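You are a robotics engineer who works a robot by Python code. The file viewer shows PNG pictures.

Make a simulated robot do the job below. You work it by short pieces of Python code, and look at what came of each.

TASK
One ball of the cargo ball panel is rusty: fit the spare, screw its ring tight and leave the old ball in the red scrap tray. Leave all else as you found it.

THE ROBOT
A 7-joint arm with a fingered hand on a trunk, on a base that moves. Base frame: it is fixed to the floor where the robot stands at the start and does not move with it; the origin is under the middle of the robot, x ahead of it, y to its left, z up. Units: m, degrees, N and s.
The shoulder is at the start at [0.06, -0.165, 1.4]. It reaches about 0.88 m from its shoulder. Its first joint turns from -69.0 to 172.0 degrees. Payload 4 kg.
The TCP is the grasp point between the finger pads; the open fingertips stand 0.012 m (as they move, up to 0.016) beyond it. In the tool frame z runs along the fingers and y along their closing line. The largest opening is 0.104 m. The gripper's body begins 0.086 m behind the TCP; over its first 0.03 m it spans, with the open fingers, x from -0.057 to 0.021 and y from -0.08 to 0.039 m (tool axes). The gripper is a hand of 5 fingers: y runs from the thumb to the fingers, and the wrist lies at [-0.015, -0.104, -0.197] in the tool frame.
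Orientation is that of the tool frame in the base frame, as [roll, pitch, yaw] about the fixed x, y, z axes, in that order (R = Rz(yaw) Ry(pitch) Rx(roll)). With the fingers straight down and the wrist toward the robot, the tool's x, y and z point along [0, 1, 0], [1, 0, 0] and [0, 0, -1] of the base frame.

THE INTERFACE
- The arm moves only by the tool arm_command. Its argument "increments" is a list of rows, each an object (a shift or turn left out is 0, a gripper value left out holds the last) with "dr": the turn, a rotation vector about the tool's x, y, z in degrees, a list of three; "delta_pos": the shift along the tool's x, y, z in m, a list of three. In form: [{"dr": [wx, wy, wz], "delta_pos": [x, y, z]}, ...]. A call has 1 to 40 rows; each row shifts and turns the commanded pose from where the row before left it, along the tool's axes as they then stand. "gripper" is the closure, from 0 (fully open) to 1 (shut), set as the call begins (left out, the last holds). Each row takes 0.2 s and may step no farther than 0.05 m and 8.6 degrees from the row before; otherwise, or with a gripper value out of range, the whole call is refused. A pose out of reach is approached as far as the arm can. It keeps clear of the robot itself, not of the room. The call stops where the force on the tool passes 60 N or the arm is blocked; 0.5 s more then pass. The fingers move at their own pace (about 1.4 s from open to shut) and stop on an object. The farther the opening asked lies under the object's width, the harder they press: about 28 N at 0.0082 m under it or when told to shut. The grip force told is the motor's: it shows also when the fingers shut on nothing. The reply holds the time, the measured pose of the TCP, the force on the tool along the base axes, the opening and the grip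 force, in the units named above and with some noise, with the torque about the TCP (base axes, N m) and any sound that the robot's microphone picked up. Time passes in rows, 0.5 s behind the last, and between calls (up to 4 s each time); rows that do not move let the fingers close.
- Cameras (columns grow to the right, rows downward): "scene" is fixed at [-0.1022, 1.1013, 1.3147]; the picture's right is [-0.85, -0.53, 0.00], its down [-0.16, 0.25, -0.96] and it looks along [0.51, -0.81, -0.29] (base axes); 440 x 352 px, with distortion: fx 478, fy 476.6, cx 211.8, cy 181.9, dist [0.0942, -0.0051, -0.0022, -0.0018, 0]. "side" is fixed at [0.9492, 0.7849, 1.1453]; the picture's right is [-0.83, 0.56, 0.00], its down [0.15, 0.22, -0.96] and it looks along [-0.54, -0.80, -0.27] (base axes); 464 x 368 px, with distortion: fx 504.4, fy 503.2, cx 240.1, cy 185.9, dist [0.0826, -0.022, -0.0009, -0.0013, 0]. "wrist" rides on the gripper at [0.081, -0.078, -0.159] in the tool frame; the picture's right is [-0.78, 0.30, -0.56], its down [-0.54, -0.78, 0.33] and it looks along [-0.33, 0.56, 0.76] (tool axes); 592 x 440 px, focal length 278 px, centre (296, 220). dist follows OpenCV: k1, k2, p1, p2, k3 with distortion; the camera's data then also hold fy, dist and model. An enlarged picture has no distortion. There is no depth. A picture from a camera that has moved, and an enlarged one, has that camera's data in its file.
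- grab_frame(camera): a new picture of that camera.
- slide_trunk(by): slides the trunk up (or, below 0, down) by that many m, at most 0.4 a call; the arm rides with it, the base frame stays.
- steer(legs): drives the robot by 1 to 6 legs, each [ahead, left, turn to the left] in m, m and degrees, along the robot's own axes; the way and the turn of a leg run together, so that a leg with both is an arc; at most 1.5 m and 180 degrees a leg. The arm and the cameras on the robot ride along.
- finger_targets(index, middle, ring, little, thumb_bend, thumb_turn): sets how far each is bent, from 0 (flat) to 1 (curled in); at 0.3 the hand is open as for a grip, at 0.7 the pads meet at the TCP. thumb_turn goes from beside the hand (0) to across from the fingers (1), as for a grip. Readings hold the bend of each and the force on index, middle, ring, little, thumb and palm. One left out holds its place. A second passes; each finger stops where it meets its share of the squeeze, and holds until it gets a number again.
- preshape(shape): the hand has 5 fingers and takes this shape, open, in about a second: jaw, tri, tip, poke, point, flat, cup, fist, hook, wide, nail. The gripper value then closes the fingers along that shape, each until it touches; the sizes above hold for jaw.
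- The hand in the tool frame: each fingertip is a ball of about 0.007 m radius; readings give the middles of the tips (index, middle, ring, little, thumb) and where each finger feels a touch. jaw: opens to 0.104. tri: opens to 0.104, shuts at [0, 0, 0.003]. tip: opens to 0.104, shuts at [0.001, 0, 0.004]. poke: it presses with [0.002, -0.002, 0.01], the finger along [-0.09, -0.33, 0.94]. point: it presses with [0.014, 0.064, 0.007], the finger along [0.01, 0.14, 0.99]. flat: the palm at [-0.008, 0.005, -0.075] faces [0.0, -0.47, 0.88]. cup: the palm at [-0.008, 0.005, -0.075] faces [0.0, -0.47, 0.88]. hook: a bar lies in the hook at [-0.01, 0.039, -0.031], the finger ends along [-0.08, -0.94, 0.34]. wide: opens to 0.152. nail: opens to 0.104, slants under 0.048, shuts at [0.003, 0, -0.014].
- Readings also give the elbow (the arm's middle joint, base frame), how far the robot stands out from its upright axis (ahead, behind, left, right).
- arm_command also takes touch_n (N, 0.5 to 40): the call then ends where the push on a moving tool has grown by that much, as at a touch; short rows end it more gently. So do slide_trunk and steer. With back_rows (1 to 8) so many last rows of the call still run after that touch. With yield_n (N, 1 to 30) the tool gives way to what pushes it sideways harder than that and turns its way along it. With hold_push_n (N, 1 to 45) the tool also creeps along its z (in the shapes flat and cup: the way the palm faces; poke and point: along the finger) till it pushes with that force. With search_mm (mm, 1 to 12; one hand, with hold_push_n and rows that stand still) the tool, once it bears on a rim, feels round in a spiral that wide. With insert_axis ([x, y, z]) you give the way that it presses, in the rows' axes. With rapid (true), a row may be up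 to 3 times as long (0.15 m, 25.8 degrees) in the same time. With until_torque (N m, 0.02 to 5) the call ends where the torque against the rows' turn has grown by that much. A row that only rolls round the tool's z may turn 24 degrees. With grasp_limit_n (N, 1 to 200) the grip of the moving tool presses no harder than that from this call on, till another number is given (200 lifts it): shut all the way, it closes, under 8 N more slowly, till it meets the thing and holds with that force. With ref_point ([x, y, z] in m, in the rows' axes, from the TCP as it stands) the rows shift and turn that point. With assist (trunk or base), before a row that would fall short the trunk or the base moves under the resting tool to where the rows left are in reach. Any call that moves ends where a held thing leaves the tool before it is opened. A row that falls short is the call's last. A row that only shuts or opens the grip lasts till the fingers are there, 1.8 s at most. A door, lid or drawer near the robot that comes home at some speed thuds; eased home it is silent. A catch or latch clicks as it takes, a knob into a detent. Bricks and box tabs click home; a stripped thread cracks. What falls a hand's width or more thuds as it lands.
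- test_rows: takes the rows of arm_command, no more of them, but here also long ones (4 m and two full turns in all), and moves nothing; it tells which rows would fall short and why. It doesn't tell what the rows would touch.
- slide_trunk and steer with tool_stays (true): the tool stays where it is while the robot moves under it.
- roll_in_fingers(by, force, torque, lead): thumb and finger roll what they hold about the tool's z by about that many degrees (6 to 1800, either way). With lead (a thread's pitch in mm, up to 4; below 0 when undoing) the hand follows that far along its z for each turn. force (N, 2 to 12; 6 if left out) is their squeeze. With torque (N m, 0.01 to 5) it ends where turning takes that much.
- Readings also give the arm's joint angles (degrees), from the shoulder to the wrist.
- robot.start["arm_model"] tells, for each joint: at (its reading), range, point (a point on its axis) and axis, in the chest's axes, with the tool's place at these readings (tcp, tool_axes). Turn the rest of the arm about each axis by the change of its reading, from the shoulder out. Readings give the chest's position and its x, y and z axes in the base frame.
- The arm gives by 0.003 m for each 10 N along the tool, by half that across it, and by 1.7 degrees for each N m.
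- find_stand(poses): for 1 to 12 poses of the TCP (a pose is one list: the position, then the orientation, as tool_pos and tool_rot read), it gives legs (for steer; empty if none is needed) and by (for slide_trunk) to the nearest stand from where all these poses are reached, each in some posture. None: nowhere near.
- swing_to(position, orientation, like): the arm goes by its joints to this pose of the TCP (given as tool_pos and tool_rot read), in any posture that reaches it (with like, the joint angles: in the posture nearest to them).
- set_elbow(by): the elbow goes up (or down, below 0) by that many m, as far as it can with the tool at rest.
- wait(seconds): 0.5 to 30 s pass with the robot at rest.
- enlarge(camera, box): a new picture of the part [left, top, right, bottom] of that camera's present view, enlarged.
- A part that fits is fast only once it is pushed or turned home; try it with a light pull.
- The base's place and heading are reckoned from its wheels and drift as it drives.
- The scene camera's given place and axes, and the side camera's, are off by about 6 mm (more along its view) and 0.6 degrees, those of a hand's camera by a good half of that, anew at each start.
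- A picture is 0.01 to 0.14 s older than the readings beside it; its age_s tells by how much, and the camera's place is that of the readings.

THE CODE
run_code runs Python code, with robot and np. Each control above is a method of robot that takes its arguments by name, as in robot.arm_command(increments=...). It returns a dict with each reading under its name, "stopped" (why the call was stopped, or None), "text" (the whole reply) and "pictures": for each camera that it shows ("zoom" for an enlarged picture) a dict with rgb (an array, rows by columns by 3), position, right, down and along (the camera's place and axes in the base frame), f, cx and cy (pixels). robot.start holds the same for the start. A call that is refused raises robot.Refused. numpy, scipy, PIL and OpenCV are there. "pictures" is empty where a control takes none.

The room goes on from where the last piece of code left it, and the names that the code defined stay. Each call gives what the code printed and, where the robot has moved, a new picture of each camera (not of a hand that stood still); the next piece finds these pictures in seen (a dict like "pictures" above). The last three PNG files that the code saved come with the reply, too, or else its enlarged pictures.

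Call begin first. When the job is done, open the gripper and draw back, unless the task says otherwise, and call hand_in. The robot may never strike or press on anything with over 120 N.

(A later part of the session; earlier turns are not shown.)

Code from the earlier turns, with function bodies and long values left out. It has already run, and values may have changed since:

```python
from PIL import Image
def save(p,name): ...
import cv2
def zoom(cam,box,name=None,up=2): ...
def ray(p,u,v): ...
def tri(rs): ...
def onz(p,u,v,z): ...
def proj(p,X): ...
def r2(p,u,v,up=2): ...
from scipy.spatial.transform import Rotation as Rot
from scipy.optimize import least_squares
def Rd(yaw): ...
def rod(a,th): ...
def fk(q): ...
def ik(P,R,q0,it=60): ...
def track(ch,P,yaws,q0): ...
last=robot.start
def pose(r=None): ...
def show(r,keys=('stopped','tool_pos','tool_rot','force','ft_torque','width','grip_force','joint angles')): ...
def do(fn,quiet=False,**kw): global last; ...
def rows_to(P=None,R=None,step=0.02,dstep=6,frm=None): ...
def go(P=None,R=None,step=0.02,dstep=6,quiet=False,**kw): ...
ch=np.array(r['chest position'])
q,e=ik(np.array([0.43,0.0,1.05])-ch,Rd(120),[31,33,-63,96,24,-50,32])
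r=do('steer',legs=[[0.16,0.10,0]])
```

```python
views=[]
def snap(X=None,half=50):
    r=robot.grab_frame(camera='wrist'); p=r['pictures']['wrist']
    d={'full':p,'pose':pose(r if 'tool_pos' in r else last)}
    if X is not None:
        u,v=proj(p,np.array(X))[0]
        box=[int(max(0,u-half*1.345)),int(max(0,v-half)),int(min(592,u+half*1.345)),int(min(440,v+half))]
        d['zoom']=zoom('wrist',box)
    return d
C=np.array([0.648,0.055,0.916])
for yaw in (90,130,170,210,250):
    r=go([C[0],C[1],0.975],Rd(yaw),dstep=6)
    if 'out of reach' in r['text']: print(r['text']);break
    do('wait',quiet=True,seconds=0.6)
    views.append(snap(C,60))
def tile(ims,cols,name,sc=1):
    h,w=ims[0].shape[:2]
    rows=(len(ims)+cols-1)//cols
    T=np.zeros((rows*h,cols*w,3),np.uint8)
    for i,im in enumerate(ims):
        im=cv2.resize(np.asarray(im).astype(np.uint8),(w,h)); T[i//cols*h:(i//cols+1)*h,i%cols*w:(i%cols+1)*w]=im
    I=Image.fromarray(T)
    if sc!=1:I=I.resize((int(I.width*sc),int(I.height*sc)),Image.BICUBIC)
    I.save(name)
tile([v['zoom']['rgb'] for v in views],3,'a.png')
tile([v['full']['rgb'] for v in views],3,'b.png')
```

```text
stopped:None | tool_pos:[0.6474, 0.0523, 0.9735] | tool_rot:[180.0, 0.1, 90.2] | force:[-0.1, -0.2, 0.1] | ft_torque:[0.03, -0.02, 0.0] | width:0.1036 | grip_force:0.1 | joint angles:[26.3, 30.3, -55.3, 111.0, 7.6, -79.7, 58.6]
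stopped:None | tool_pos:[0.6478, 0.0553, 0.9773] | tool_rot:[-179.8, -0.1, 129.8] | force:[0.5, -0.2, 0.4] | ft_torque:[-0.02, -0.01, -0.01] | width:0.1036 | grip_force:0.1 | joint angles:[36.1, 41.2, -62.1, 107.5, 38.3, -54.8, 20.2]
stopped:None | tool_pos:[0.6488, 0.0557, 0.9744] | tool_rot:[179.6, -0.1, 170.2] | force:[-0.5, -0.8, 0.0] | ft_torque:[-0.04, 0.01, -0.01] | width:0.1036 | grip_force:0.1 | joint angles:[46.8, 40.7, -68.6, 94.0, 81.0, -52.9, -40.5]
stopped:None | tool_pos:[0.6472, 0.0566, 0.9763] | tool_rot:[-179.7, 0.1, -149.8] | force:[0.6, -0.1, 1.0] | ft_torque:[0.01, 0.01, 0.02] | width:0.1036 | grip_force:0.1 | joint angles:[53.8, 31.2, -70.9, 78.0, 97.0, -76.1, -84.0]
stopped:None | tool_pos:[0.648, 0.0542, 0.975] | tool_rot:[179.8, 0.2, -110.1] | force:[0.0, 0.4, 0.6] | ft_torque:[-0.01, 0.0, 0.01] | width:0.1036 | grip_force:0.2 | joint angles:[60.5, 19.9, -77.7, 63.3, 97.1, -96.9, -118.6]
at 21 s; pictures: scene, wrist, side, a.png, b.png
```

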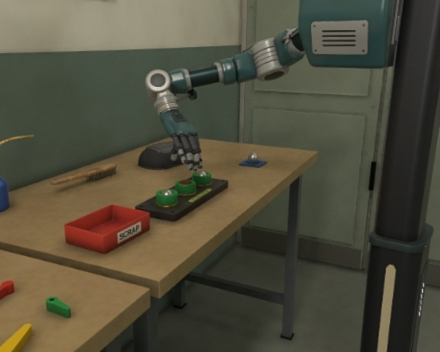

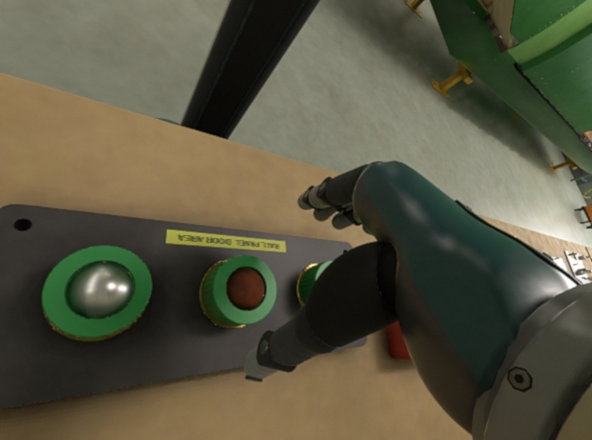

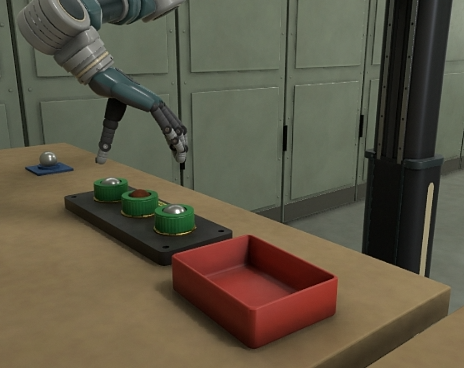

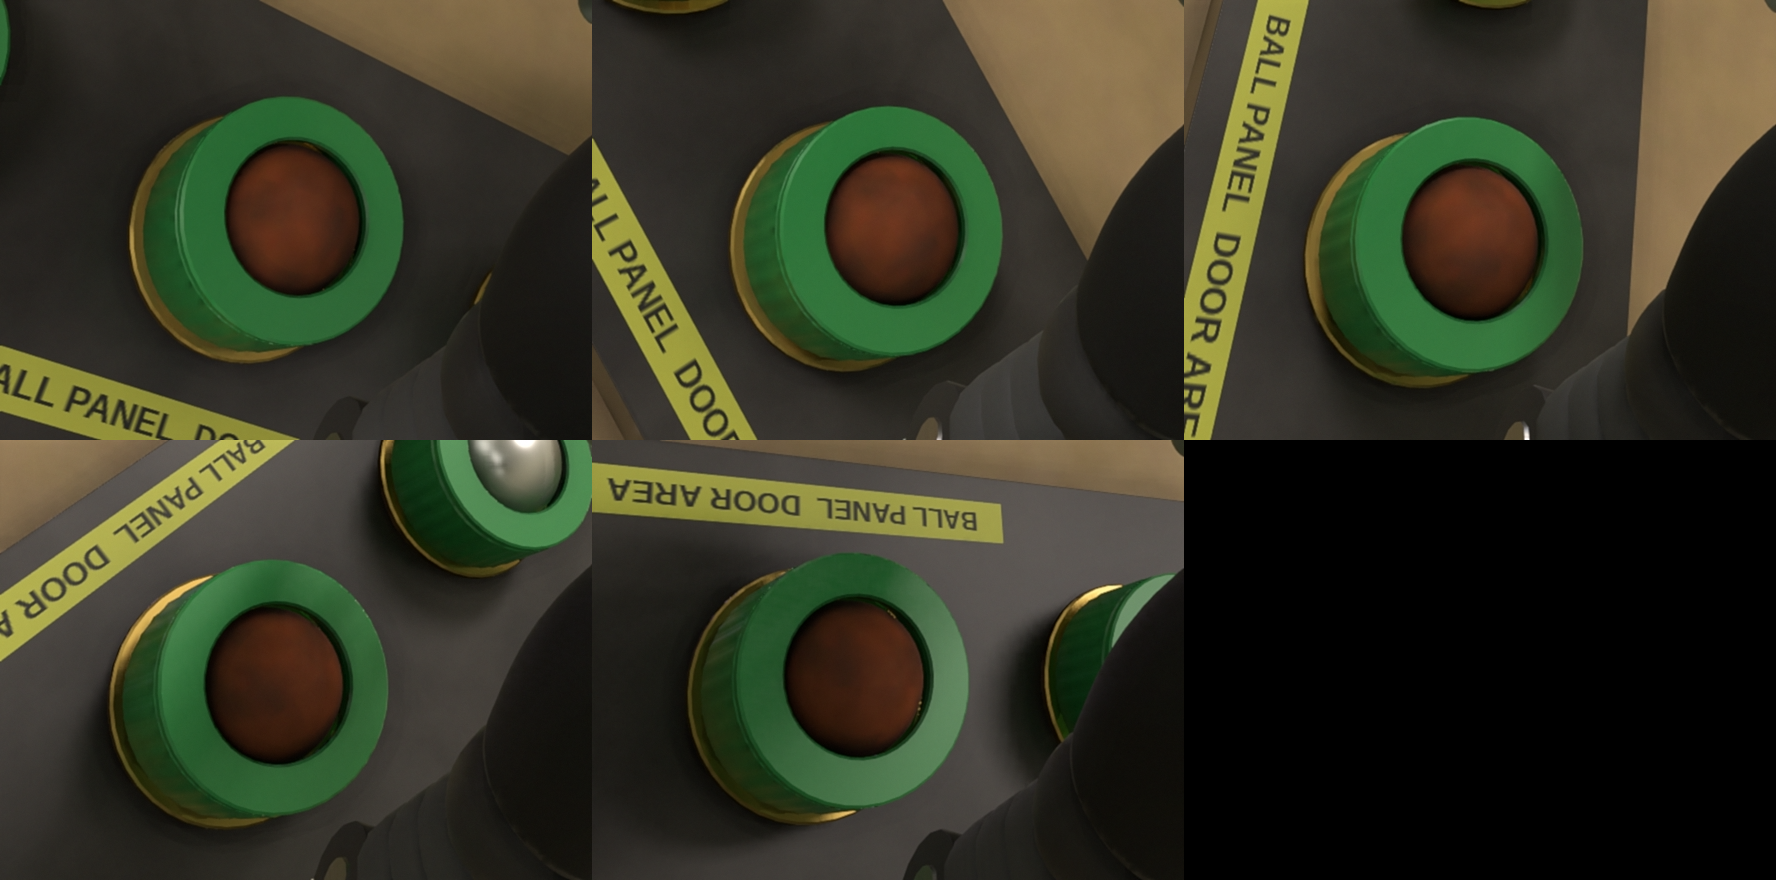

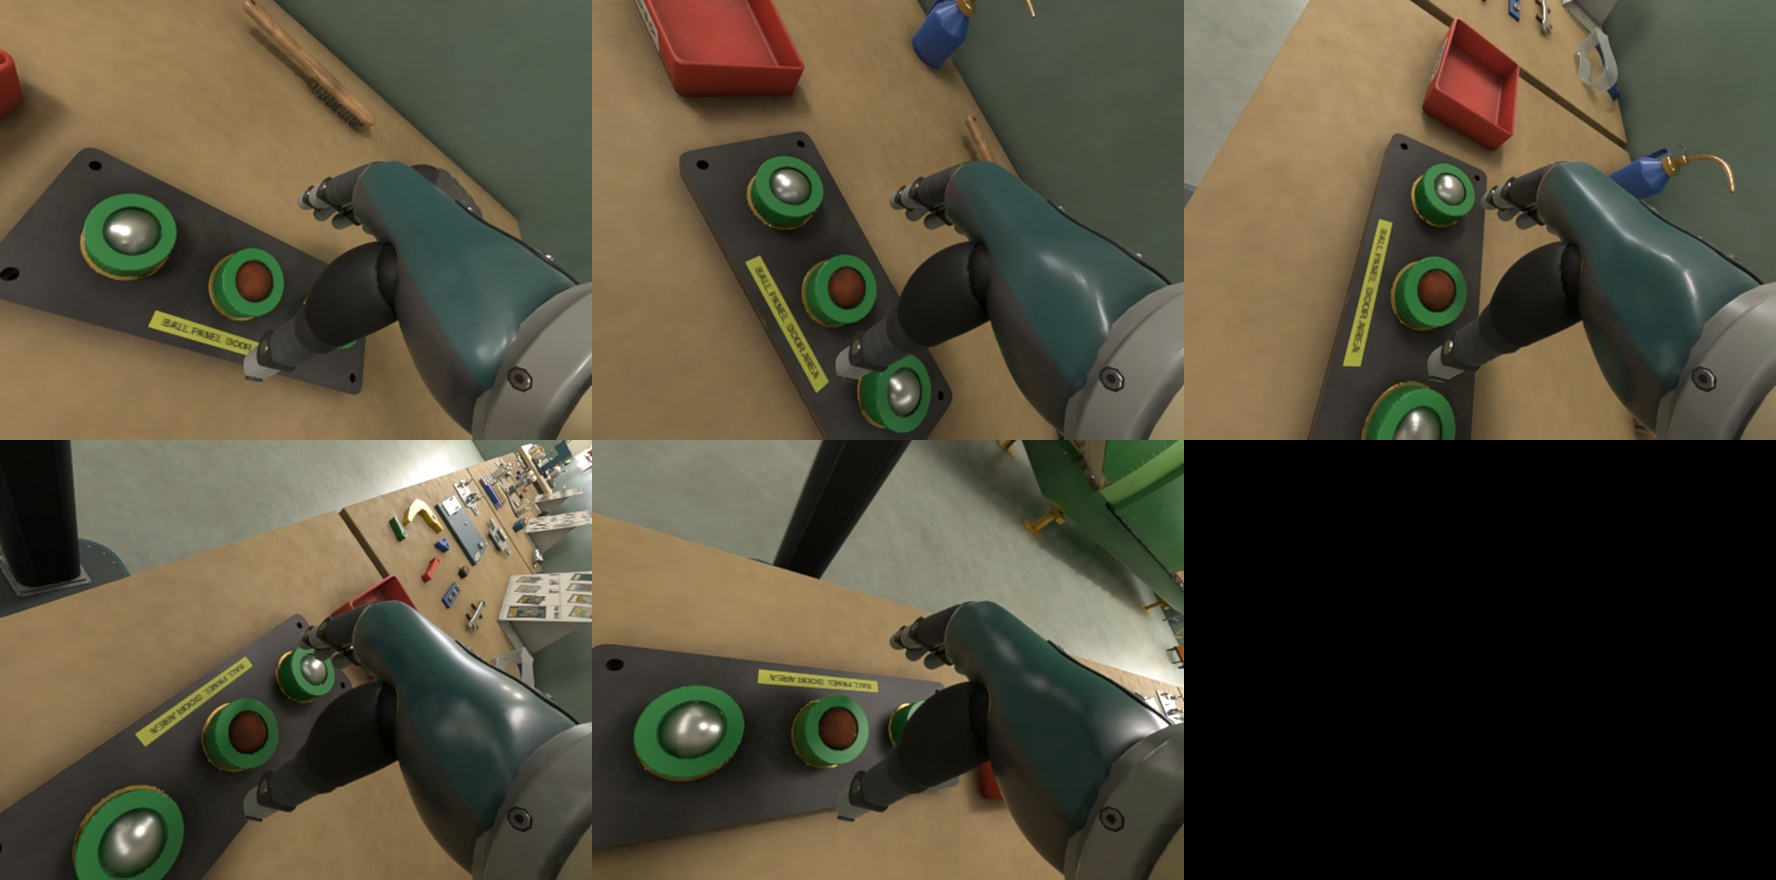

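```python
from scipy.ndimage import map_coordinates, gaussian_filter
def inner_edge(p,c,r0=55,r1=95):
    im=np.asarray(p['rgb']).astype(float); g=gaussian_filter(im[...,1],0.8)
    out=[]
    for a in np.radians(np.arange(0,360,10)):
        rr=np.arange(r0,r1,0.25); u=c[0]+rr*np.cos(a)*0.92; v=c[1]+rr*np.sin(a)
        s=map_coordinates(g,[v,u],order=1); d=np.gradient(s); i=np.argmax(d)
        out.append((u[i],v[i]))
    return np.array(out)
def blob(p,u,v,h=11):
    im=np.asarray(p['rgb']).astype(float).mean(2); u=int(round(u));v=int(round(v))
    u0,v0=max(0,u-h),max(0,v-h)
    w=im[v0:v+h+1,u0:u+h+1]; th=(w.min()+np.median(w))/2
    m=(w<th).astype(np.uint8); n,lab=cv2.connectedComponents(m); l=lab[v-v0,u-u0]
    ys,xs=np.nonzero(lab==l); return np.array([xs.mean()+u0,ys.mean()+v0])
cs=[(295,218),(303,227),(289,240),(279,243),(266,237)]
E=[inner_edge(v['zoom'],c) for v,c in zip(views,cs)]
# holes: A(+y,+x) B(+y,-x) Cc(-y,+x) D(-y,-x)
H=[{'A':(95,165),'B':(10,274),'C':(352,377)},{'A':(209,143),'B':(110,164),'C':(349,395)},{'A':(293,177),'B':(220,146)},{'B':(299,185)},{'D':(23,224)}]
HO=[{k:blob(v['full'],*uv,h=(14 if uv[0]<30 else 7)) for k,uv in h.items()} for v,h in zip(views,H)]
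print(HO)
def corr(p,Rt,d):
    # d: 3 shift (tool axes), 3 rot (tool axes)
    q=dict(p); Rw=Rot.from_rotvec(Rt@d[3:6]).as_matrix()
    q['position']=p['position']+Rt@d[:3]
    for k in('right','down','along'): q[k]=Rw@p[k]
    return q
def res(x):
    d=x[:6];c=x[6:9];rad=x[9];hs=dict(zip('ABCD',x[10:18].reshape(4,2)));hz=x[18]
    out=[d[:3]/0.004,d[3:]/np.radians(0.4)]
    for i,v in enumerate(views):
        dd=d.copy(); dd[:3]=dd[:3]+x[19+3*i:22+3*i]; out.append(x[19+3*i:22+3*i]/0.0003)
        z=corr(v['zoom'],v['pose'][1],dd);f=corr(v['full'],v['pose'][1],dd)
        P=np.array([onz(z,u,w,c[2]) for u,w in E[i]])
        out.append((np.linalg.norm(P[:,:2]-c[:2],axis=1)-rad)/0.0003)
        for k,uv in HO[i].items(): out.append((proj(f,np.r_[hs[k],hz])[0]-uv)/0.5)
    return np.concatenate(out)
x0=np.r_[np.zeros(6),C,0.018,0.679,0.211,0.587,0.2,0.71,-0.09,0.62,-0.1,0.887,np.zeros(15)]
s=least_squares(res,x0,loss='soft_l1',x_scale=0.001)
x=s.x;print('cam',x[:3],np.degrees(x[3:6]),'ring',x[6:9],'rad',x[9],'holes',x[10:18],x[18],'rms',np.sqrt(np.mean(s.fun**2)));print(x[19:].reshape(-1,3))
cov=np.linalg.inv(s.jac.T@s.jac);print(np.sqrt(np.diag(cov))[:19])
DC=x[:6].copy(); RC=x[6:9].copy()
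```

```text
[{'A': array([ 94.7439, 165.1951]), 'B': array([  9.265, 273.505]), 'C': array([352. , 377.5])}, {'A': array([208.3235, 143.5294]), 'B': array([110.1026, 164.4359]), 'C': array([348.3953, 395.3023])}, {'A': array([292.7, 177.5]), 'B': array([219.8485, 145.9394])}, {'B': array([299.05, 184.9 ])}, {'D': array([ 22.3457, 224.3704])}]
cam [-0.0175  0.0148  0.0007] [-0.2561 -0.0973 -0.0007] ring [0.6509 0.0524 0.9565] rad 0.014856892466347837 holes [ 0.6748  0.1783  0.5988  0.1692  0.6919 -0.0571  0.6272 -0.0729] 0.933191589688998 rms 10.701785457567883
[[ 0.0001  0.0003 -0.0023]
 [ 0.0004 -0.0012  0.0001]
 [-0.0003 -0.     -0.0008]
 [-0.0002 -0.0002  0.0005]
 [ 0.0001  0.0006  0.0003]]
[0.0079 0.0078 0.0041 0.0062 0.0041 0.007  0.0006 0.0004 0.0222 0.0018
 0.0036 0.0153 0.006  0.0142 0.0059 0.014  0.0027 0.0158 0.0252]
at 21 s; pictures: none, as the robot has not moved
```

```python
ims=[]
for i,v in enumerate(views):
    im=np.asarray(v['zoom']['rgb']).astype(np.uint8).copy()
    for u,w in E[i]: cv2.circle(im,(int(round(u)),int(round(w))),2,(255,255,0),-1)
    ims.append(im)
    P=np.array([onz(v['zoom'],u,w,0.916) for u,w in E[i]])
    print(i,P.mean(0),np.linalg.norm(P-P.mean(0),axis=1).mean(),{k:onz(v['full'],*uv,0.887)[:2] for k,uv in HO[i].items()})
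    print('   ',v['pose'][0],v['full']['position'],v['zoom']['position'],v['pose'][1].T@(v['full']['position']-v['pose'][0]),v['zoom']['f'])
tile(ims,3,'a.png')
```

```text
0 [0.6489 0.056  0.916 ] 0.01796631932493985 {'A': array([0.6786, 0.2093]), 'B': array([0.5861, 0.1985]), 'C': array([ 0.6202, -0.0973])}
    [0.6471 0.0522 0.9736] [0.5685 0.1352 1.1317] [0.5685 0.1352 1.1317] [ 0.083  -0.078  -0.1584] 1018.5
1 [0.6492 0.0536 0.916 ] 0.018146134067760812 {'A': array([0.6791, 0.2088]), 'B': array([0.5855, 0.1977]), 'C': array([ 0.7133, -0.0899])}
    [0.648  0.0558 0.9768] [0.5375 0.0687 1.1362] [0.5375 0.0687 1.1362] [ 0.0811 -0.0773 -0.1588] 1015.1
2 [0.6471 0.0507 0.916 ] 0.018112831297327946 {'A': array([0.6765, 0.205 ]), 'B': array([0.5835, 0.194 ])}
    [0.6492 0.0543 0.9727] [ 0.5551 -0.0079  1.1322] [ 0.5551 -0.0079  1.1322] [ 0.082  -0.0769 -0.1598] 1018.5
3 [0.6495 0.0485 0.916 ] 0.01839741715717217 {'B': array([0.585 , 0.1924])}
    [0.6472 0.0564 0.9763] [ 0.6152 -0.0513  1.1352] [ 0.6152 -0.0513  1.1352] [ 0.0813 -0.0781 -0.1586] 1015.1
4 [0.6523 0.048  0.916 ] 0.018401684953006106 {'D': array([ 0.6226, -0.1061])}
    [0.648  0.0541 0.9752] [ 0.6947 -0.0488  1.1335] [ 0.6947 -0.0488  1.1335] [ 0.0802 -0.0788 -0.1587] 1018.5
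at 21 s; pictures: a.png
```

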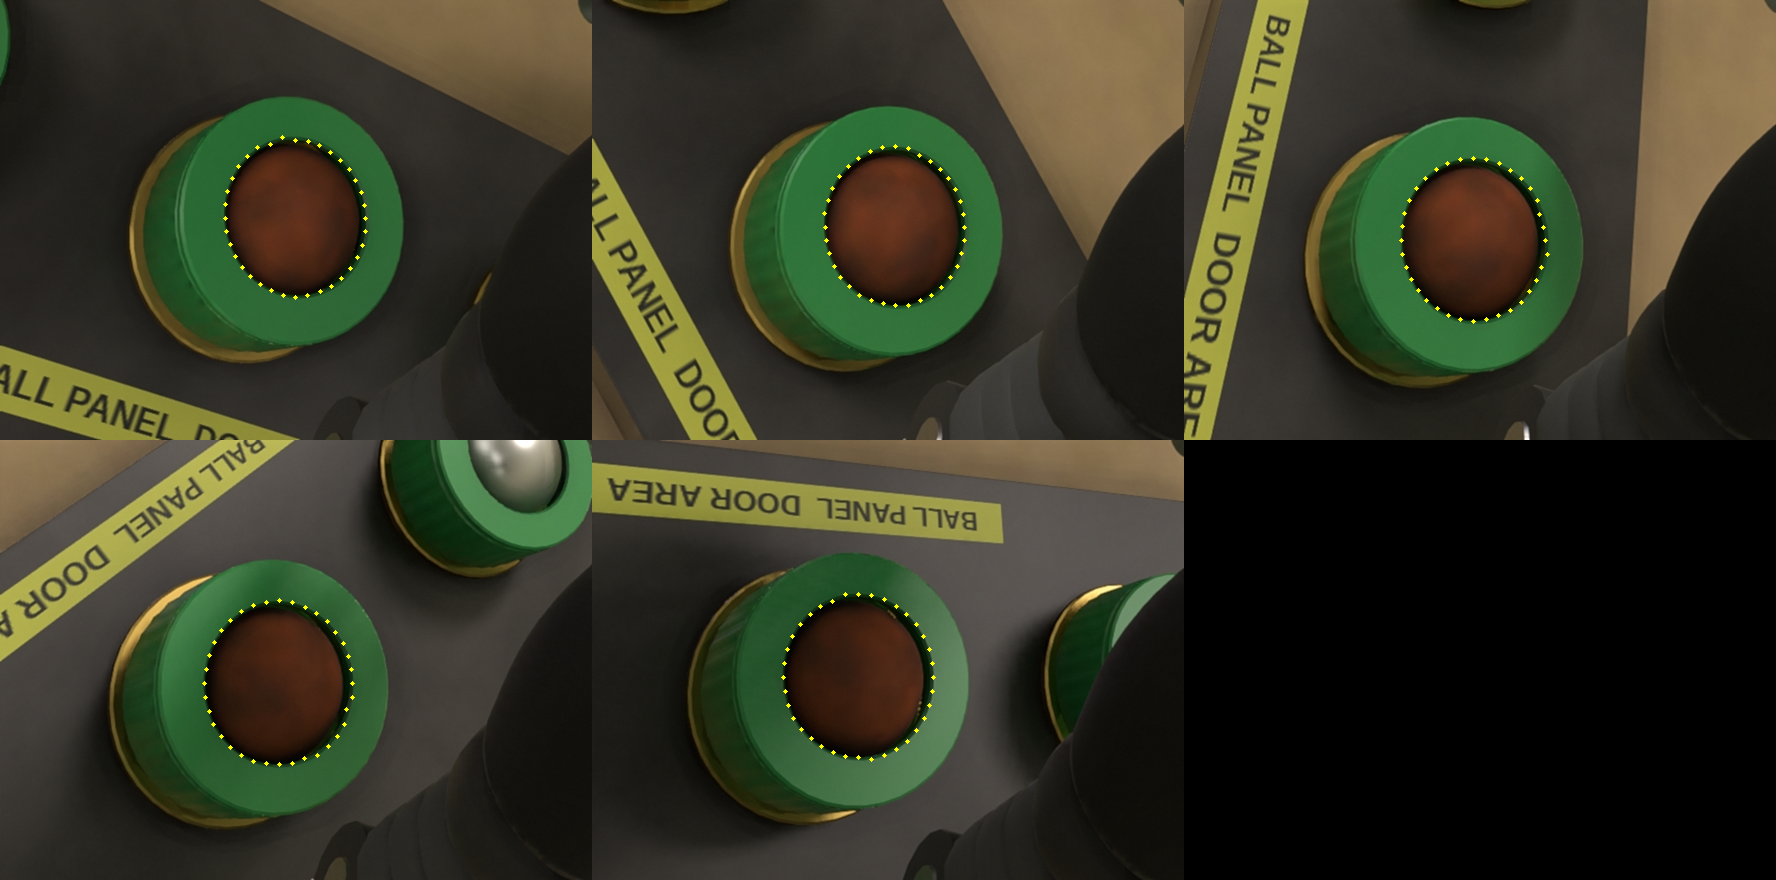

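```python
HO[0]['D']=HO[0].pop('C')
def res(x):
    d=x[:6];c=x[6:9];rad=x[9];hs=dict(zip('ABCD',x[10:18].reshape(4,2)));hz=x[18]
    out=[d[:3]/0.004,d[3:]/np.radians(0.4)]
    for i,v in enumerate(views):
        dd=d.copy(); dd[:3]=dd[:3]+x[19+3*i:22+3*i]; out.append(x[19+3*i:22+3*i]/0.0006)
        z=corr(v['zoom'],v['pose'][1],dd);f=corr(v['full'],v['pose'][1],dd)
        P=np.array([onz(z,u,w,c[2]) for u,w in E[i]])
        out.append((np.linalg.norm(P[:,:2]-c[:2],axis=1)/rad-1)*0.018/0.0003)
        for k,uv in HO[i].items(): out.append((proj(f,np.r_[hs[k],hz])[0]-uv)/0.5)
    return np.concatenate(out)
s=least_squares(res,x0,x_scale=0.001)
x=s.x;print('cam',x[:3],np.degrees(x[3:6]),'ring',x[6:9],'rad',x[9],'holes',x[10:18],x[18],'rms',np.sqrt(np.mean(s.fun**2)));print(x[19:].reshape(-1,3))
cov=np.linalg.inv(s.jac.T@s.jac);print(np.sqrt(np.diag(cov))[:19])
DC=x[:6].copy(); RC=x[6:9].copy()
for k in range(6):
    r=do('wait',quiet=True,seconds=0.5);print(r['tool_pos'],r['tool_rot'],r['force'],r['ft_torque'])
```

```text
cam [-0.001  -0.001   0.0002] [ 0.0048 -0.0425  0.0352] ring [0.652  0.0517 0.909 ] rad 0.01879184729885958 holes [ 0.6824  0.2111  0.5862  0.1998  0.7178 -0.0966  0.6217 -0.1071] 0.8789899730714289 rms 0.6758009209476836
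[[ 0.0001  0.0005 -0.0016]
 [ 0.0005 -0.0008  0.0001]
 [-0.0005 -0.0002 -0.0006]
 [-0.0003  0.0003  0.001 ]
 [ 0.0002  0.0001  0.0011]]
[0.0029 0.0028 0.004  0.0036 0.0028 0.0069 0.0004 0.0004 0.0089 0.0007
 0.0018 0.0056 0.0024 0.0052 0.0029 0.0055 0.0015 0.0058 0.0101]
[0.6479, 0.0542, 0.9752] [179.8, 0.1, -110.2] [-0.3, 0.4, -0.1] [0.02, -0.03, -0.07]
[0.6479, 0.0542, 0.9752] [179.8, 0.1, -110.2] [0.0, -0.2, 0.5] [0.0, -0.05, 0.0]
[0.6479, 0.0541, 0.9752] [179.8, 0.1, -110.2] [-0.7, 0.4, -0.2] [-0.02, 0.05, -0.03]
[0.6479, 0.0542, 0.9752] [179.8, 0.1, -110.2] [-0.3, -0.7, 0.1] [0.03, 0.03, -0.01]
[0.6479, 0.0542, 0.9752] [179.8, 0.1, -110.2] [0.1, -0.8, 0.1] [0.01, 0.0, 0.02]
[0.6479, 0.0542, 0.9752] [179.8, 0.1, -110.2] [-0.1, 0.5, 0.6] [0.01, 0.01, -0.01]
at 24 s; pictures: scene, wrist, side
```

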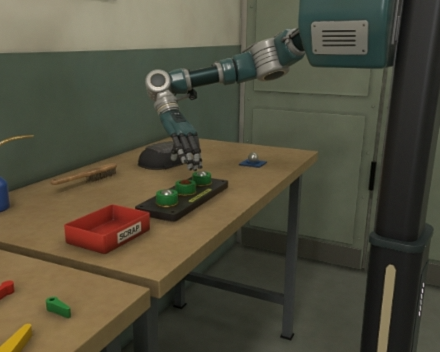

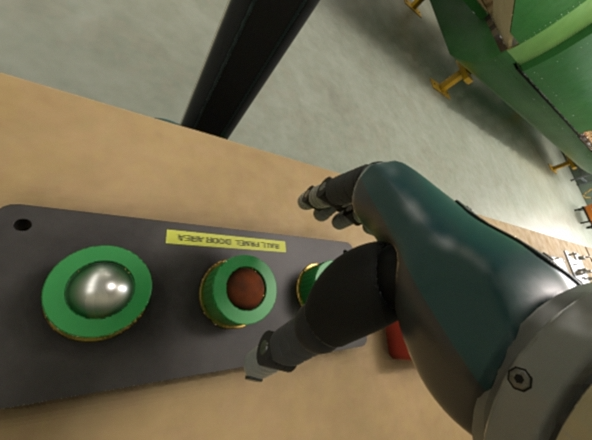

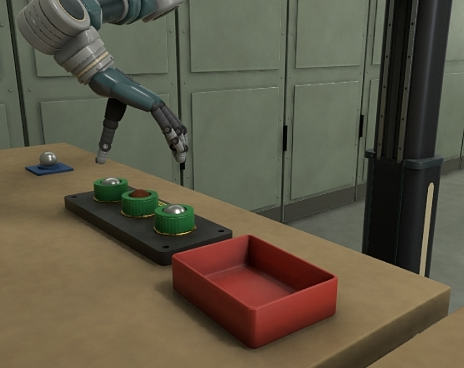

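```python
def goto(P=None,R=None,tol=0.0006,n=3,quiet=False,**kw):
    p0,R0=pose(); P=p0 if P is None else np.array(P,float); R=R0 if R is None else R
    r=go(P,R,quiet=True,**kw)
    for k in range(n):
        if r['stopped'] or 'out of reach' in r['text']: print(r['text']);break
        p,Rm=pose()
        if np.linalg.norm(p-P)<tol and np.degrees(np.linalg.norm(Rot.from_matrix(Rm.T@R).as_rotvec()))<0.3:break
        r=do('arm_command',quiet=True,increments=rows_to(P,R)+[{}])
    if not quiet: show(r)
    return r
v2=[]
for P,yaw in (([0.60,0.0,0.96],170),([0.70,0.08,0.96],150),([0.64,0.10,1.06],140),([0.66,-0.03,0.96],130)):
    goto(P,Rd(yaw)); do('wait',quiet=True,seconds=0.5)
    v2.append(snap(RC,60))
tile([v['zoom']['rgb'] for v in v2],2,'a.png')
tile([v['full']['rgb'] for v in v2],2,'b.png')
```

```text
stopped:None | tool_pos:[0.6009, 0.0011, 0.9608] | tool_rot:[179.9, -0.1, 170.2] | force:[-0.4, -0.7, 0.0] | ft_torque:[0.0, -0.03, 0.0] | width:0.1036 | grip_force:0.1 | joint angles:[41.4, 51.4, -68.7, 102.0, 82.9, -48.8, -43.8]
stopped:None | tool_pos:[0.6991, 0.0804, 0.9592] | tool_rot:[-179.8, -0.1, 150.4] | force:[-0.4, 0.1, -0.2] | ft_torque:[-0.01, 0.03, 0.03] | width:0.1036 | grip_force:0.1 | joint angles:[46.8, 34.2, -68.7, 88.0, 64.8, -47.7, -15.7]
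stopped:None | tool_pos:[0.64, 0.1007, 1.0601] | tool_rot:[179.8, 0.1, 140.4] | force:[0.3, 0.6, -0.1] | ft_torque:[0.01, 0.0, -0.02] | width:0.1036 | grip_force:0.1 | joint angles:[47.5, 38.9, -64.4, 113.6, 49.4, -62.9, 15.7]
stopped:None | tool_pos:[0.6599, -0.0308, 0.9603] | tool_rot:[-179.9, 0.0, 130.1] | force:[0.3, -0.1, 0.8] | ft_torque:[0.01, 0.0, 0.01] | width:0.1036 | grip_force:0.0 | joint angles:[37.0, 51.7, -63.7, 103.3, 50.2, -43.4, 9.6]
at 42 s; pictures: scene, wrist, side, a.png, b.png
```

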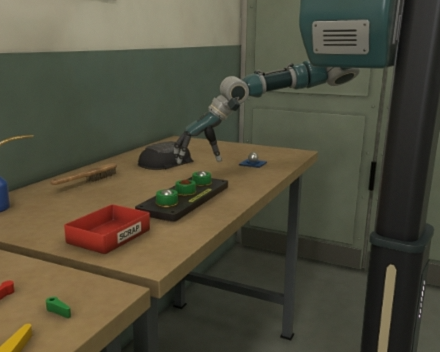

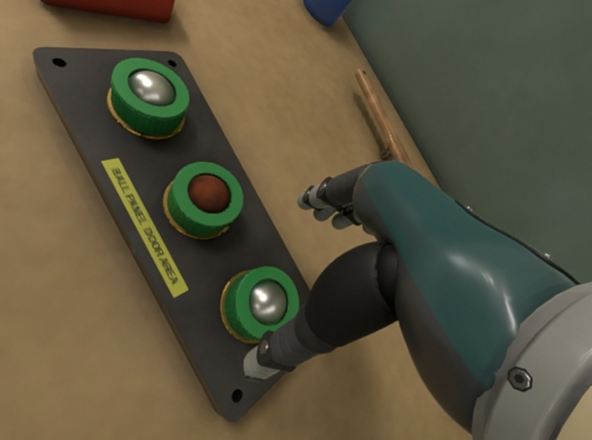

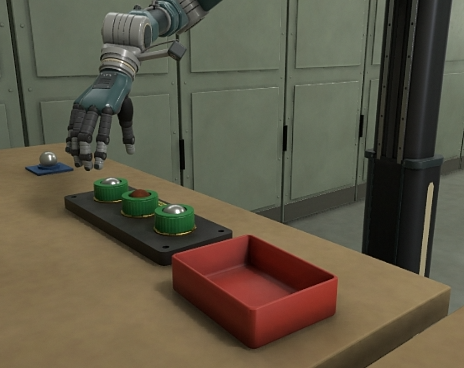

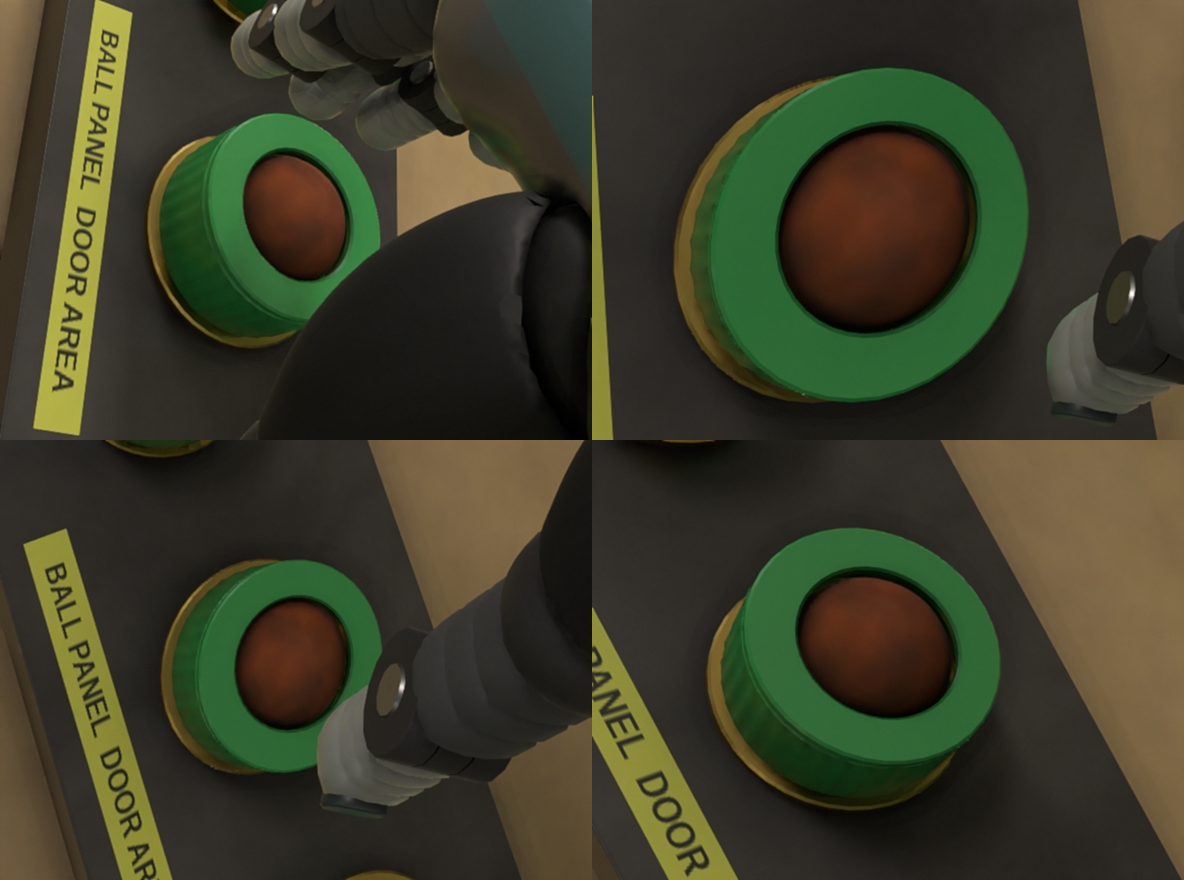

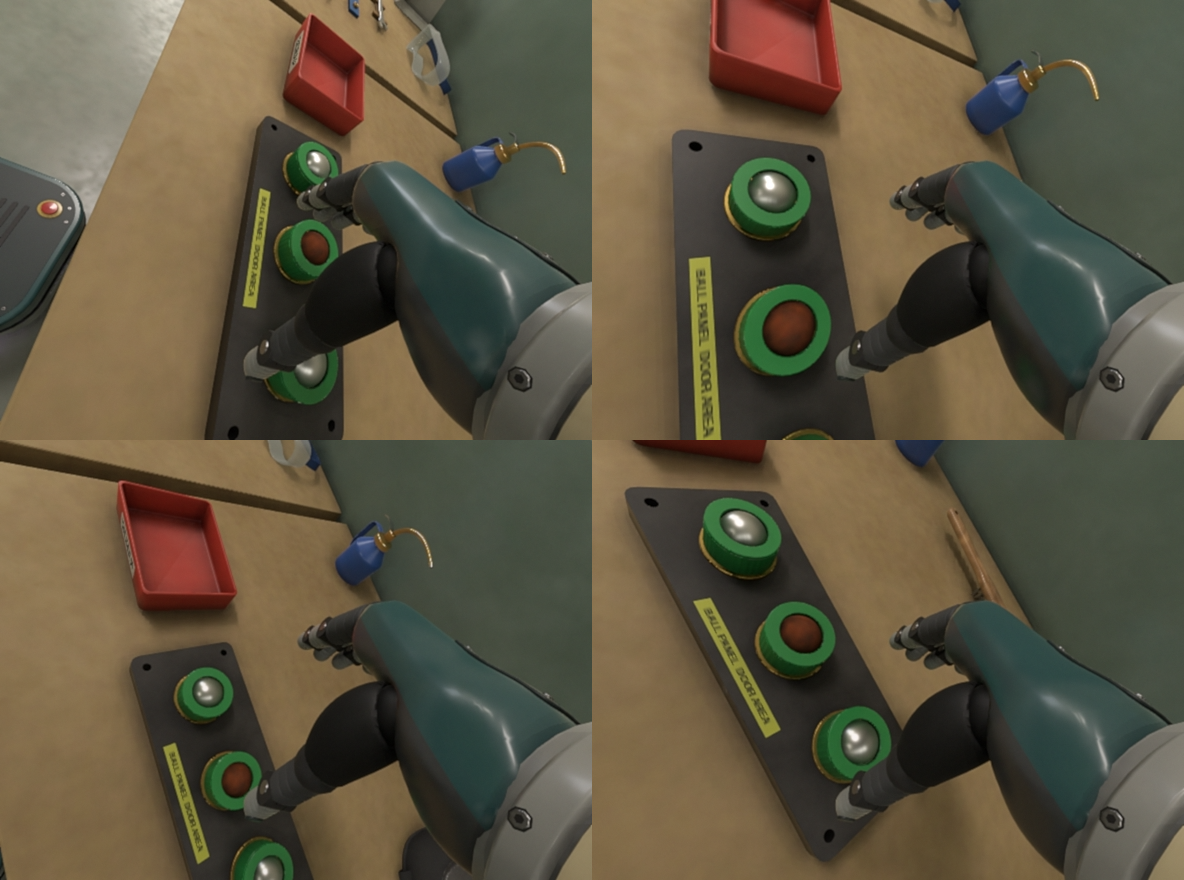

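```python
def circ_edge(p,c,rad,w=0.003,sign=1,chan=1):
    im=np.asarray(p['rgb']).astype(float); g=gaussian_filter(im[...,chan],0.8); out=[]
    for a in np.radians(np.arange(0,360,10)):
        rr=np.linspace(rad-w,rad+w,100)
        uv=proj(p,np.c_[c[0]+rr*np.cos(a),c[1]+rr*np.sin(a),np.full(100,c[2])])
        s=map_coordinates(g,[uv[:,1],uv[:,0]],order=1); i=np.argmax(sign*np.gradient(s)); out.append(uv[i])
    return np.array(out)
H2=[{'A':(337,158),'B':(274,127),'C':(331,426),'D':(233,432)},{'A':(219,158),'B':(103,146)},{'A':(223,212),'B':(146,227)},{'A':(172,63),'B':(59,62),'D':(237,396)}]
H2[0].pop('A')
for v,h in zip(v2,H2):
    views.append(v); E.append(circ_edge(corr(v['zoom'],v['pose'][1],DC),RC,0.0188,0.0045)); HO.append({k:blob(v['full'],*uv,h=8) for k,uv in h.items()})
x0=np.r_[x[:19],np.zeros(3*len(views))]
s=least_squares(res,x0,x_scale=0.001,loss='soft_l1')
x=s.x;print('cam',x[:3],np.degrees(x[3:6]),'ring',x[6:9],'rad',x[9],'holes',x[10:18],x[18],'rms',np.sqrt(np.mean(s.fun**2)));print(x[19:].reshape(-1,3))
cov=np.linalg.inv(s.jac.T@s.jac);print(np.sqrt(np.diag(cov))[:19])
DC=x[:6].copy(); RC=x[6:9].copy(); HOLES0=x[10:19].copy()
ims=[]
def drawc(im,p,c,rad,col=(255,255,0),sc=1):
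    a=np.radians(np.arange(0,360,6))
    for u,w in proj(p,np.c_[c[0]+rad*np.cos(a),c[1]+rad*np.sin(a),np.full(len(a),c[2])]):
        cv2.circle(im,(int(round((u+.5)*sc-.5)),int(round((w+.5)*sc-.5))),1,col,-1)
for v in views[3:]:
    im=np.asarray(v['zoom']['rgb']).astype(np.uint8).copy(); p=corr(v['zoom'],v['pose'][1],DC)
    drawc(im,p,RC,x[9]);drawc(im,p,RC,0.029);drawc(im,p,RC-[0,0,0.026],0.029,(255,0,255)); ims.append(im)
tile(ims,3,'a.png')
```

```text
cam [-0.0033  0.0025  0.0001] [ 0.1183 -0.1023  0.3203] ring [0.6519 0.0516 0.9164] rad 0.018098487562419545 holes [ 0.6823  0.2056  0.5891  0.1951  0.715  -0.092   0.6217 -0.1019] 0.8866497480338376 rms 0.6814919352372978
[[ 0.0001  0.0007 -0.0013]
 [ 0.0004 -0.0007  0.0007]
 [-0.0004 -0.0002 -0.0002]
 [-0.0004  0.0003  0.0021]
 [ 0.0004  0.0001  0.0016]
 [-0.0005  0.0004 -0.0008]
 [ 0.0007  0.     -0.0002]
 [ 0.0001 -0.0001 -0.0003]
 [-0.0004 -0.0004  0.0001]]
[0.0009 0.0008 0.004  0.0025 0.0022 0.0052 0.0004 0.0004 0.0042 0.0001
 0.001  0.001  0.0009 0.001  0.0011 0.001  0.0009 0.0009 0.0042]
at 42 s; pictures: a.png
```

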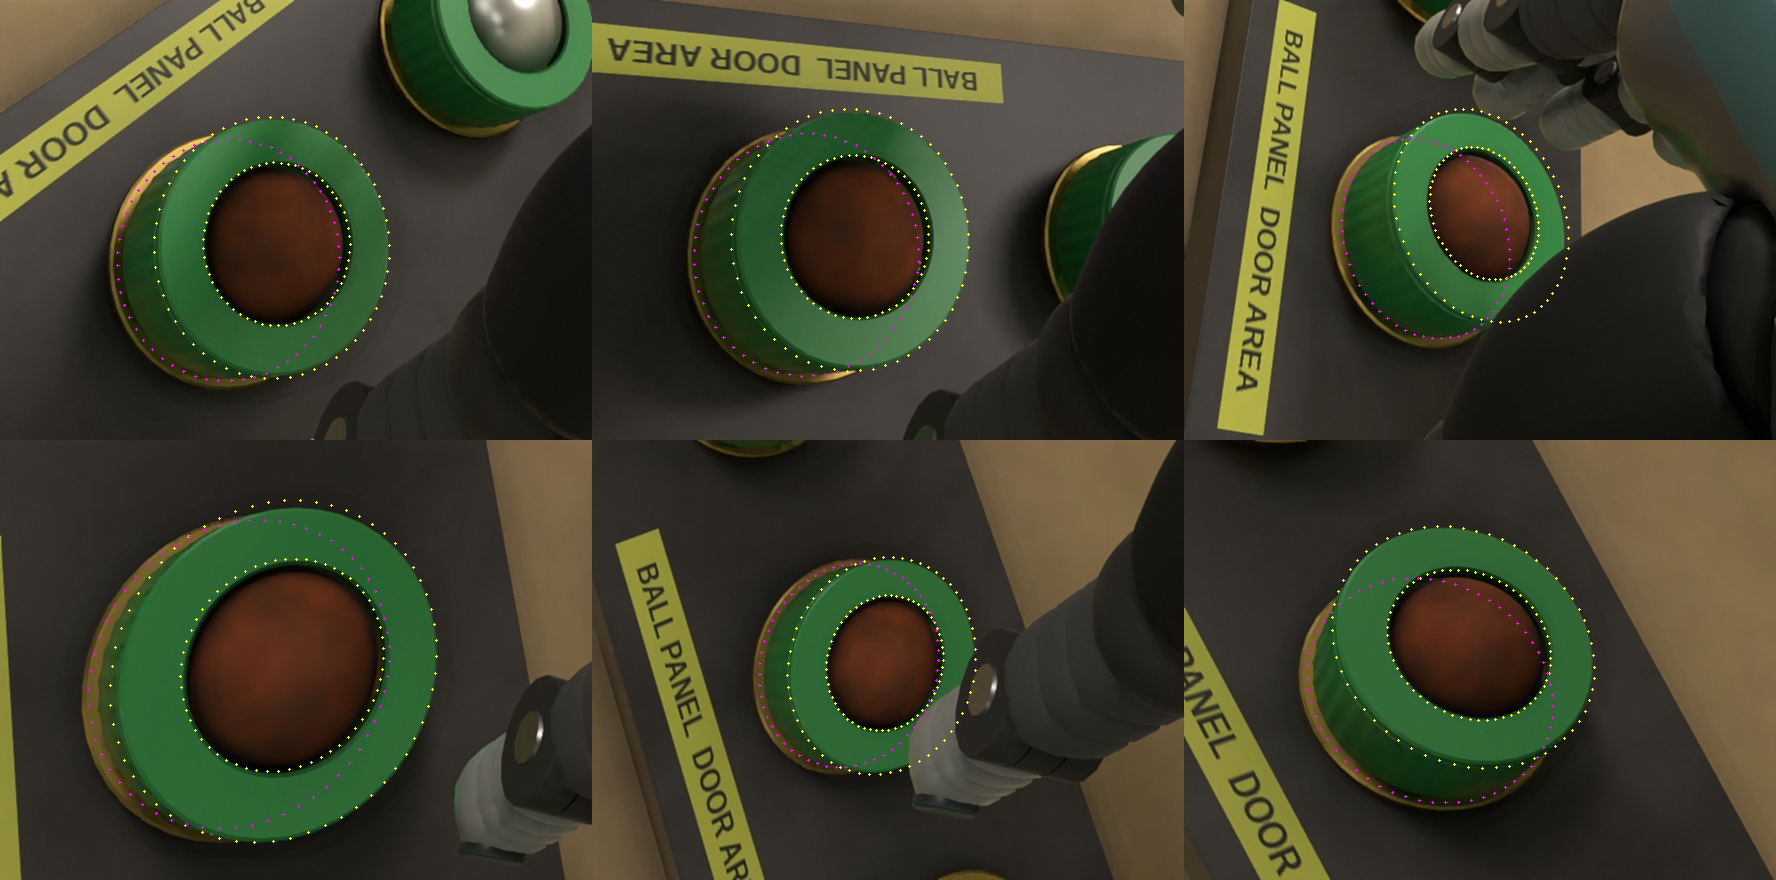

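```python
goto([RC[0],RC[1],0.975],Rd(110))
r=do('preshape',shape='tri')
for g in (0,0.15,0.3,0.45,0.6):
    r=do('arm_command',quiet=True,increments=[{}]*3,gripper=g)
    print(g,r['width'],r['bend'],r['fingertips'])
r=do('arm_command',quiet=True,increments=[{}]*3,gripper=0.3)
zoom('side',[70,90,230,230],'a.png');zoom('scene',[130,100,260,220],'b.png');
```

```text
stopped:None | tool_pos:[0.6521, 0.0513, 0.975] | tool_rot:[-179.7, 0.2, 110.1] | force:[-0.1, 0.0, 0.7] | ft_torque:[0.0, 0.0, 0.03] | width:0.1036 | grip_force:0.0 | joint angles:[32.4, 37.6, -60.1, 110.1, 21.7, -65.3, 43.1]
stopped:None | tool_pos:[0.6522, 0.0514, 0.9752] | tool_rot:[-179.7, 0.2, 110.1] | force:[-0.1, -0.4, 0.9] | ft_torque:[-0.02, -0.02, -0.05] | width:0.1021 | grip_force:0.0 | joint angles:[32.4, 37.6, -60.1, 110.1, 21.7, -65.4, 43.1]
0 0.1021 [0.31, 0.3, 0.95, 0.96, 0.3, 0.97] [[0.0087, 0.0577, 0.0031], [-0.0094, 0.0591, 0.0042], [-0.0251, -0.0088, -0.0563], [-0.0371, -0.0079, -0.0625], [0.0002, -0.0609, 0.0022]]
0.15 0.088 [0.36, 0.36, 0.95, 0.96, 0.36, 0.98] [[0.009, 0.0519, 0.0039], [-0.0084, 0.0514, 0.0044], [-0.0253, -0.007, -0.0549], [-0.0363, -0.0078, -0.0612], [0.0, -0.0523, 0.003]]
0.3 0.0723 [0.42, 0.42, 0.95, 0.96, 0.43, 0.99] [[0.0089, 0.0428, 0.0041], [-0.0091, 0.0428, 0.0045], [-0.0253, -0.007, -0.0549], [-0.0363, -0.0078, -0.0612], [0.0001, -0.0433, 0.0033]]
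0.45 0.0568 [0.48, 0.48, 0.95, 0.96, 0.48, 1.0] [[0.009, 0.036, 0.0044], [-0.0091, 0.0351, 0.0043], [-0.0253, -0.007, -0.0549], [-0.0363, -0.0078, -0.0612], [-0.0004, -0.0352, 0.0031]]
0.6 0.0429 [0.54, 0.54, 0.95, 0.96, 0.52, 1.0] [[0.0079, 0.0277, 0.0046], [-0.0091, 0.0281, 0.0038], [-0.0249, -0.0066, -0.0563], [-0.0363, -0.0078, -0.0612], [0.0, -0.0293, 0.003]]
at 53 s; pictures: scene, wrist, side, a.png, b.png
```

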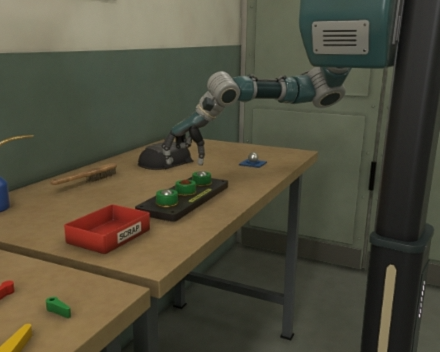

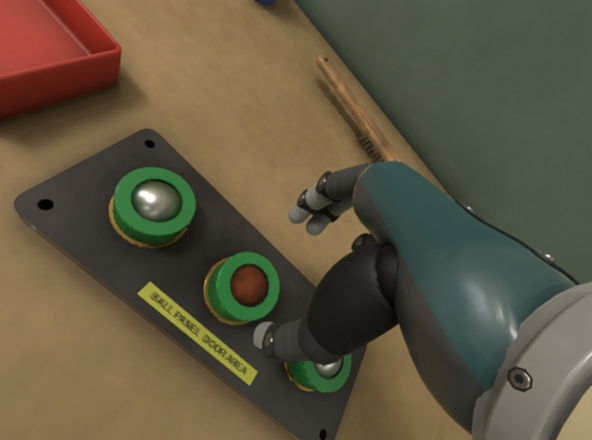

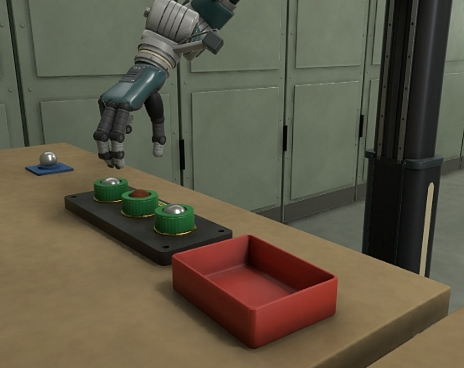

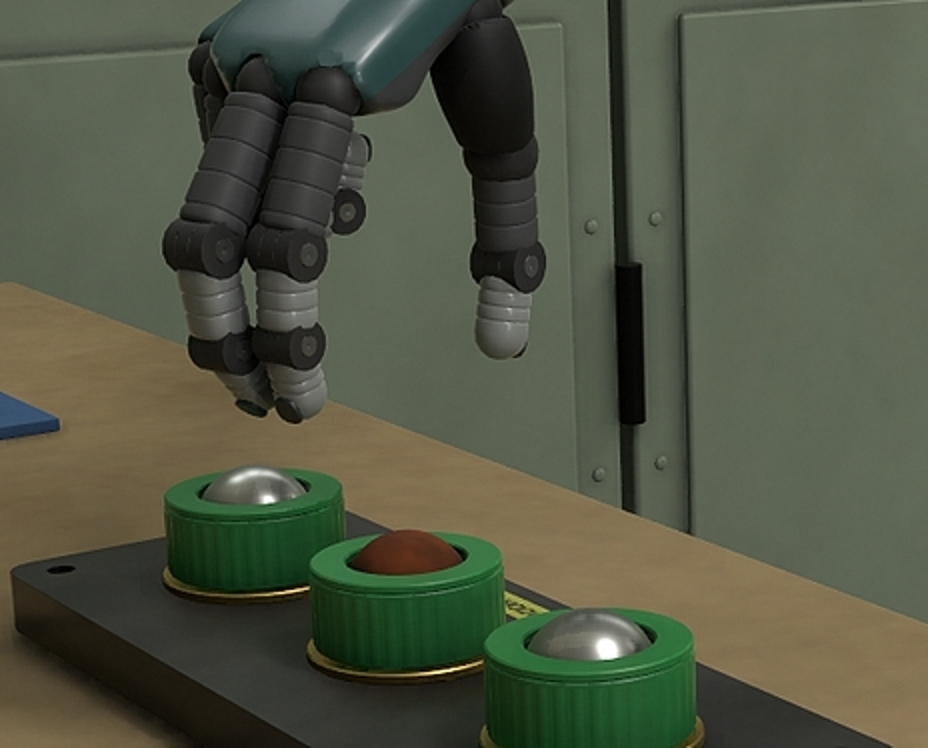

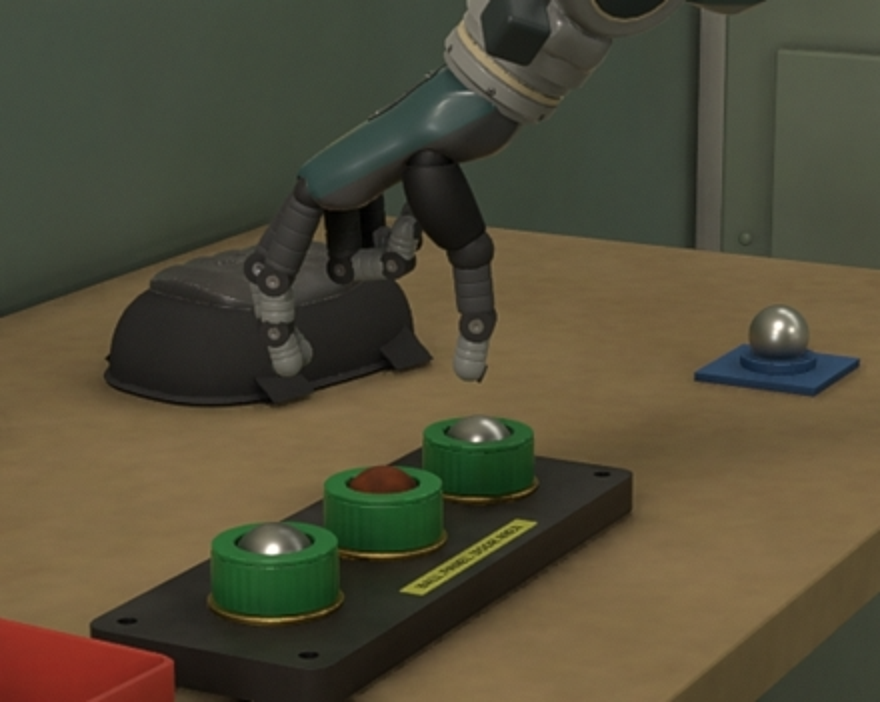

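```python
goto([RC[0],RC[1],0.94],Rd(96))
goto([RC[0],RC[1],0.912],Rd(96),step=0.005,touch_n=4)
r=go([RC[0],RC[1],0.89],Rd(96),step=0.001,touch_n=2.5)
print(r['text'])
zoom('side',[90,150,205,245],'a.png');zoom('scene',[145,150,225,220],'b.png');
```

```text
stopped:None | tool_pos:[0.6533, 0.0533, 0.939] | tool_rot:[-179.9, -0.4, 96.0] | force:[1.4, -0.2, 1.2] | ft_torque:[0.01, 0.0, -0.03] | width:0.0693 | grip_force:0.1 | joint angles:[26.8, 32.3, -58.5, 106.0, 9.7, -69.7, 55.8]
stopped:None | tool_pos:[0.6527, 0.051, 0.9114] | tool_rot:[180.0, 0.0, 96.1] | force:[0.7, -0.1, -0.4] | ft_torque:[-0.01, -0.02, -0.02] | width:0.0693 | grip_force:0.1 | joint angles:[25.1, 31.2, -59.1, 101.9, 7.0, -65.9, 56.2]
stopped:stopped in row 21: the force on the tool changed by as much as was asked; the commanded pose now lies on the row's line, as far along as the tool got | tool_pos:[0.6538, 0.0523, 0.8942] | tool_rot:[-180.0, -0.1, 95.5] | force:[0.8, -0.8, -0.3] | ft_torque:[0.01, -0.04, 0.01] | width:0.0694 | grip_force:0.0 | joint angles:[24.5, 30.5, -60.0, 99.1, 5.4, -63.6, 57.6]
clock: 64.4
tool_pos: [0.6538, 0.0523, 0.8942]
tool_rot: [-180.0, -0.1, 95.5]
force: [0.8, -0.8, -0.3]
ft_torque: [0.01, -0.04, 0.01]
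width: 0.0694
grip_force: 0.0
shape: tri
bend: [0.42, 0.42, 0.95, 0.96, 0.45, 0.99]
finger forces: [0.0, 0.3, 0.0, 0.1, 0.0, 0.0]
fingertips: [[0.0089, 0.0424, 0.0041], [-0.0083, 0.0434, 0.0037], [-0.0249, -0.0066, -0.0563], [-0.0363, -0.0078, -0.0612], [0.0002, -0.0444, 0.0034]]
touch: [-, [-0.0133, 0.0441, 0.0119], -, -, -]
joint angles: [24.5, 30.5, -60.0, 99.1, 5.4, -63.6, 57.6]
elbow: [0.3581, -0.2211, 1.1271]
joints allow a turn about the tool's z of: [110.0, -210.0]
trunk travel left (down, up): [-0.895, 0.015]
robot x, y, heading: [0.1598, 0.103, -0.3]
stands out: [0.564, 0.24, 0.24, 0.402]
chest position: [0.1646, 0.0964, 1.4004]
chest axes: [[1.0, -0.0043, -0.0019], [0.0043, 1.0, 0.002], [0.0019, -0.002, 1.0]]
stopped in row 21: the force on the tool changed by as much as was asked; the commanded pose now lies on the row's line, as far along as the tool got
at 64 s; pictures: scene, wrist, side, a.png, b.png
```

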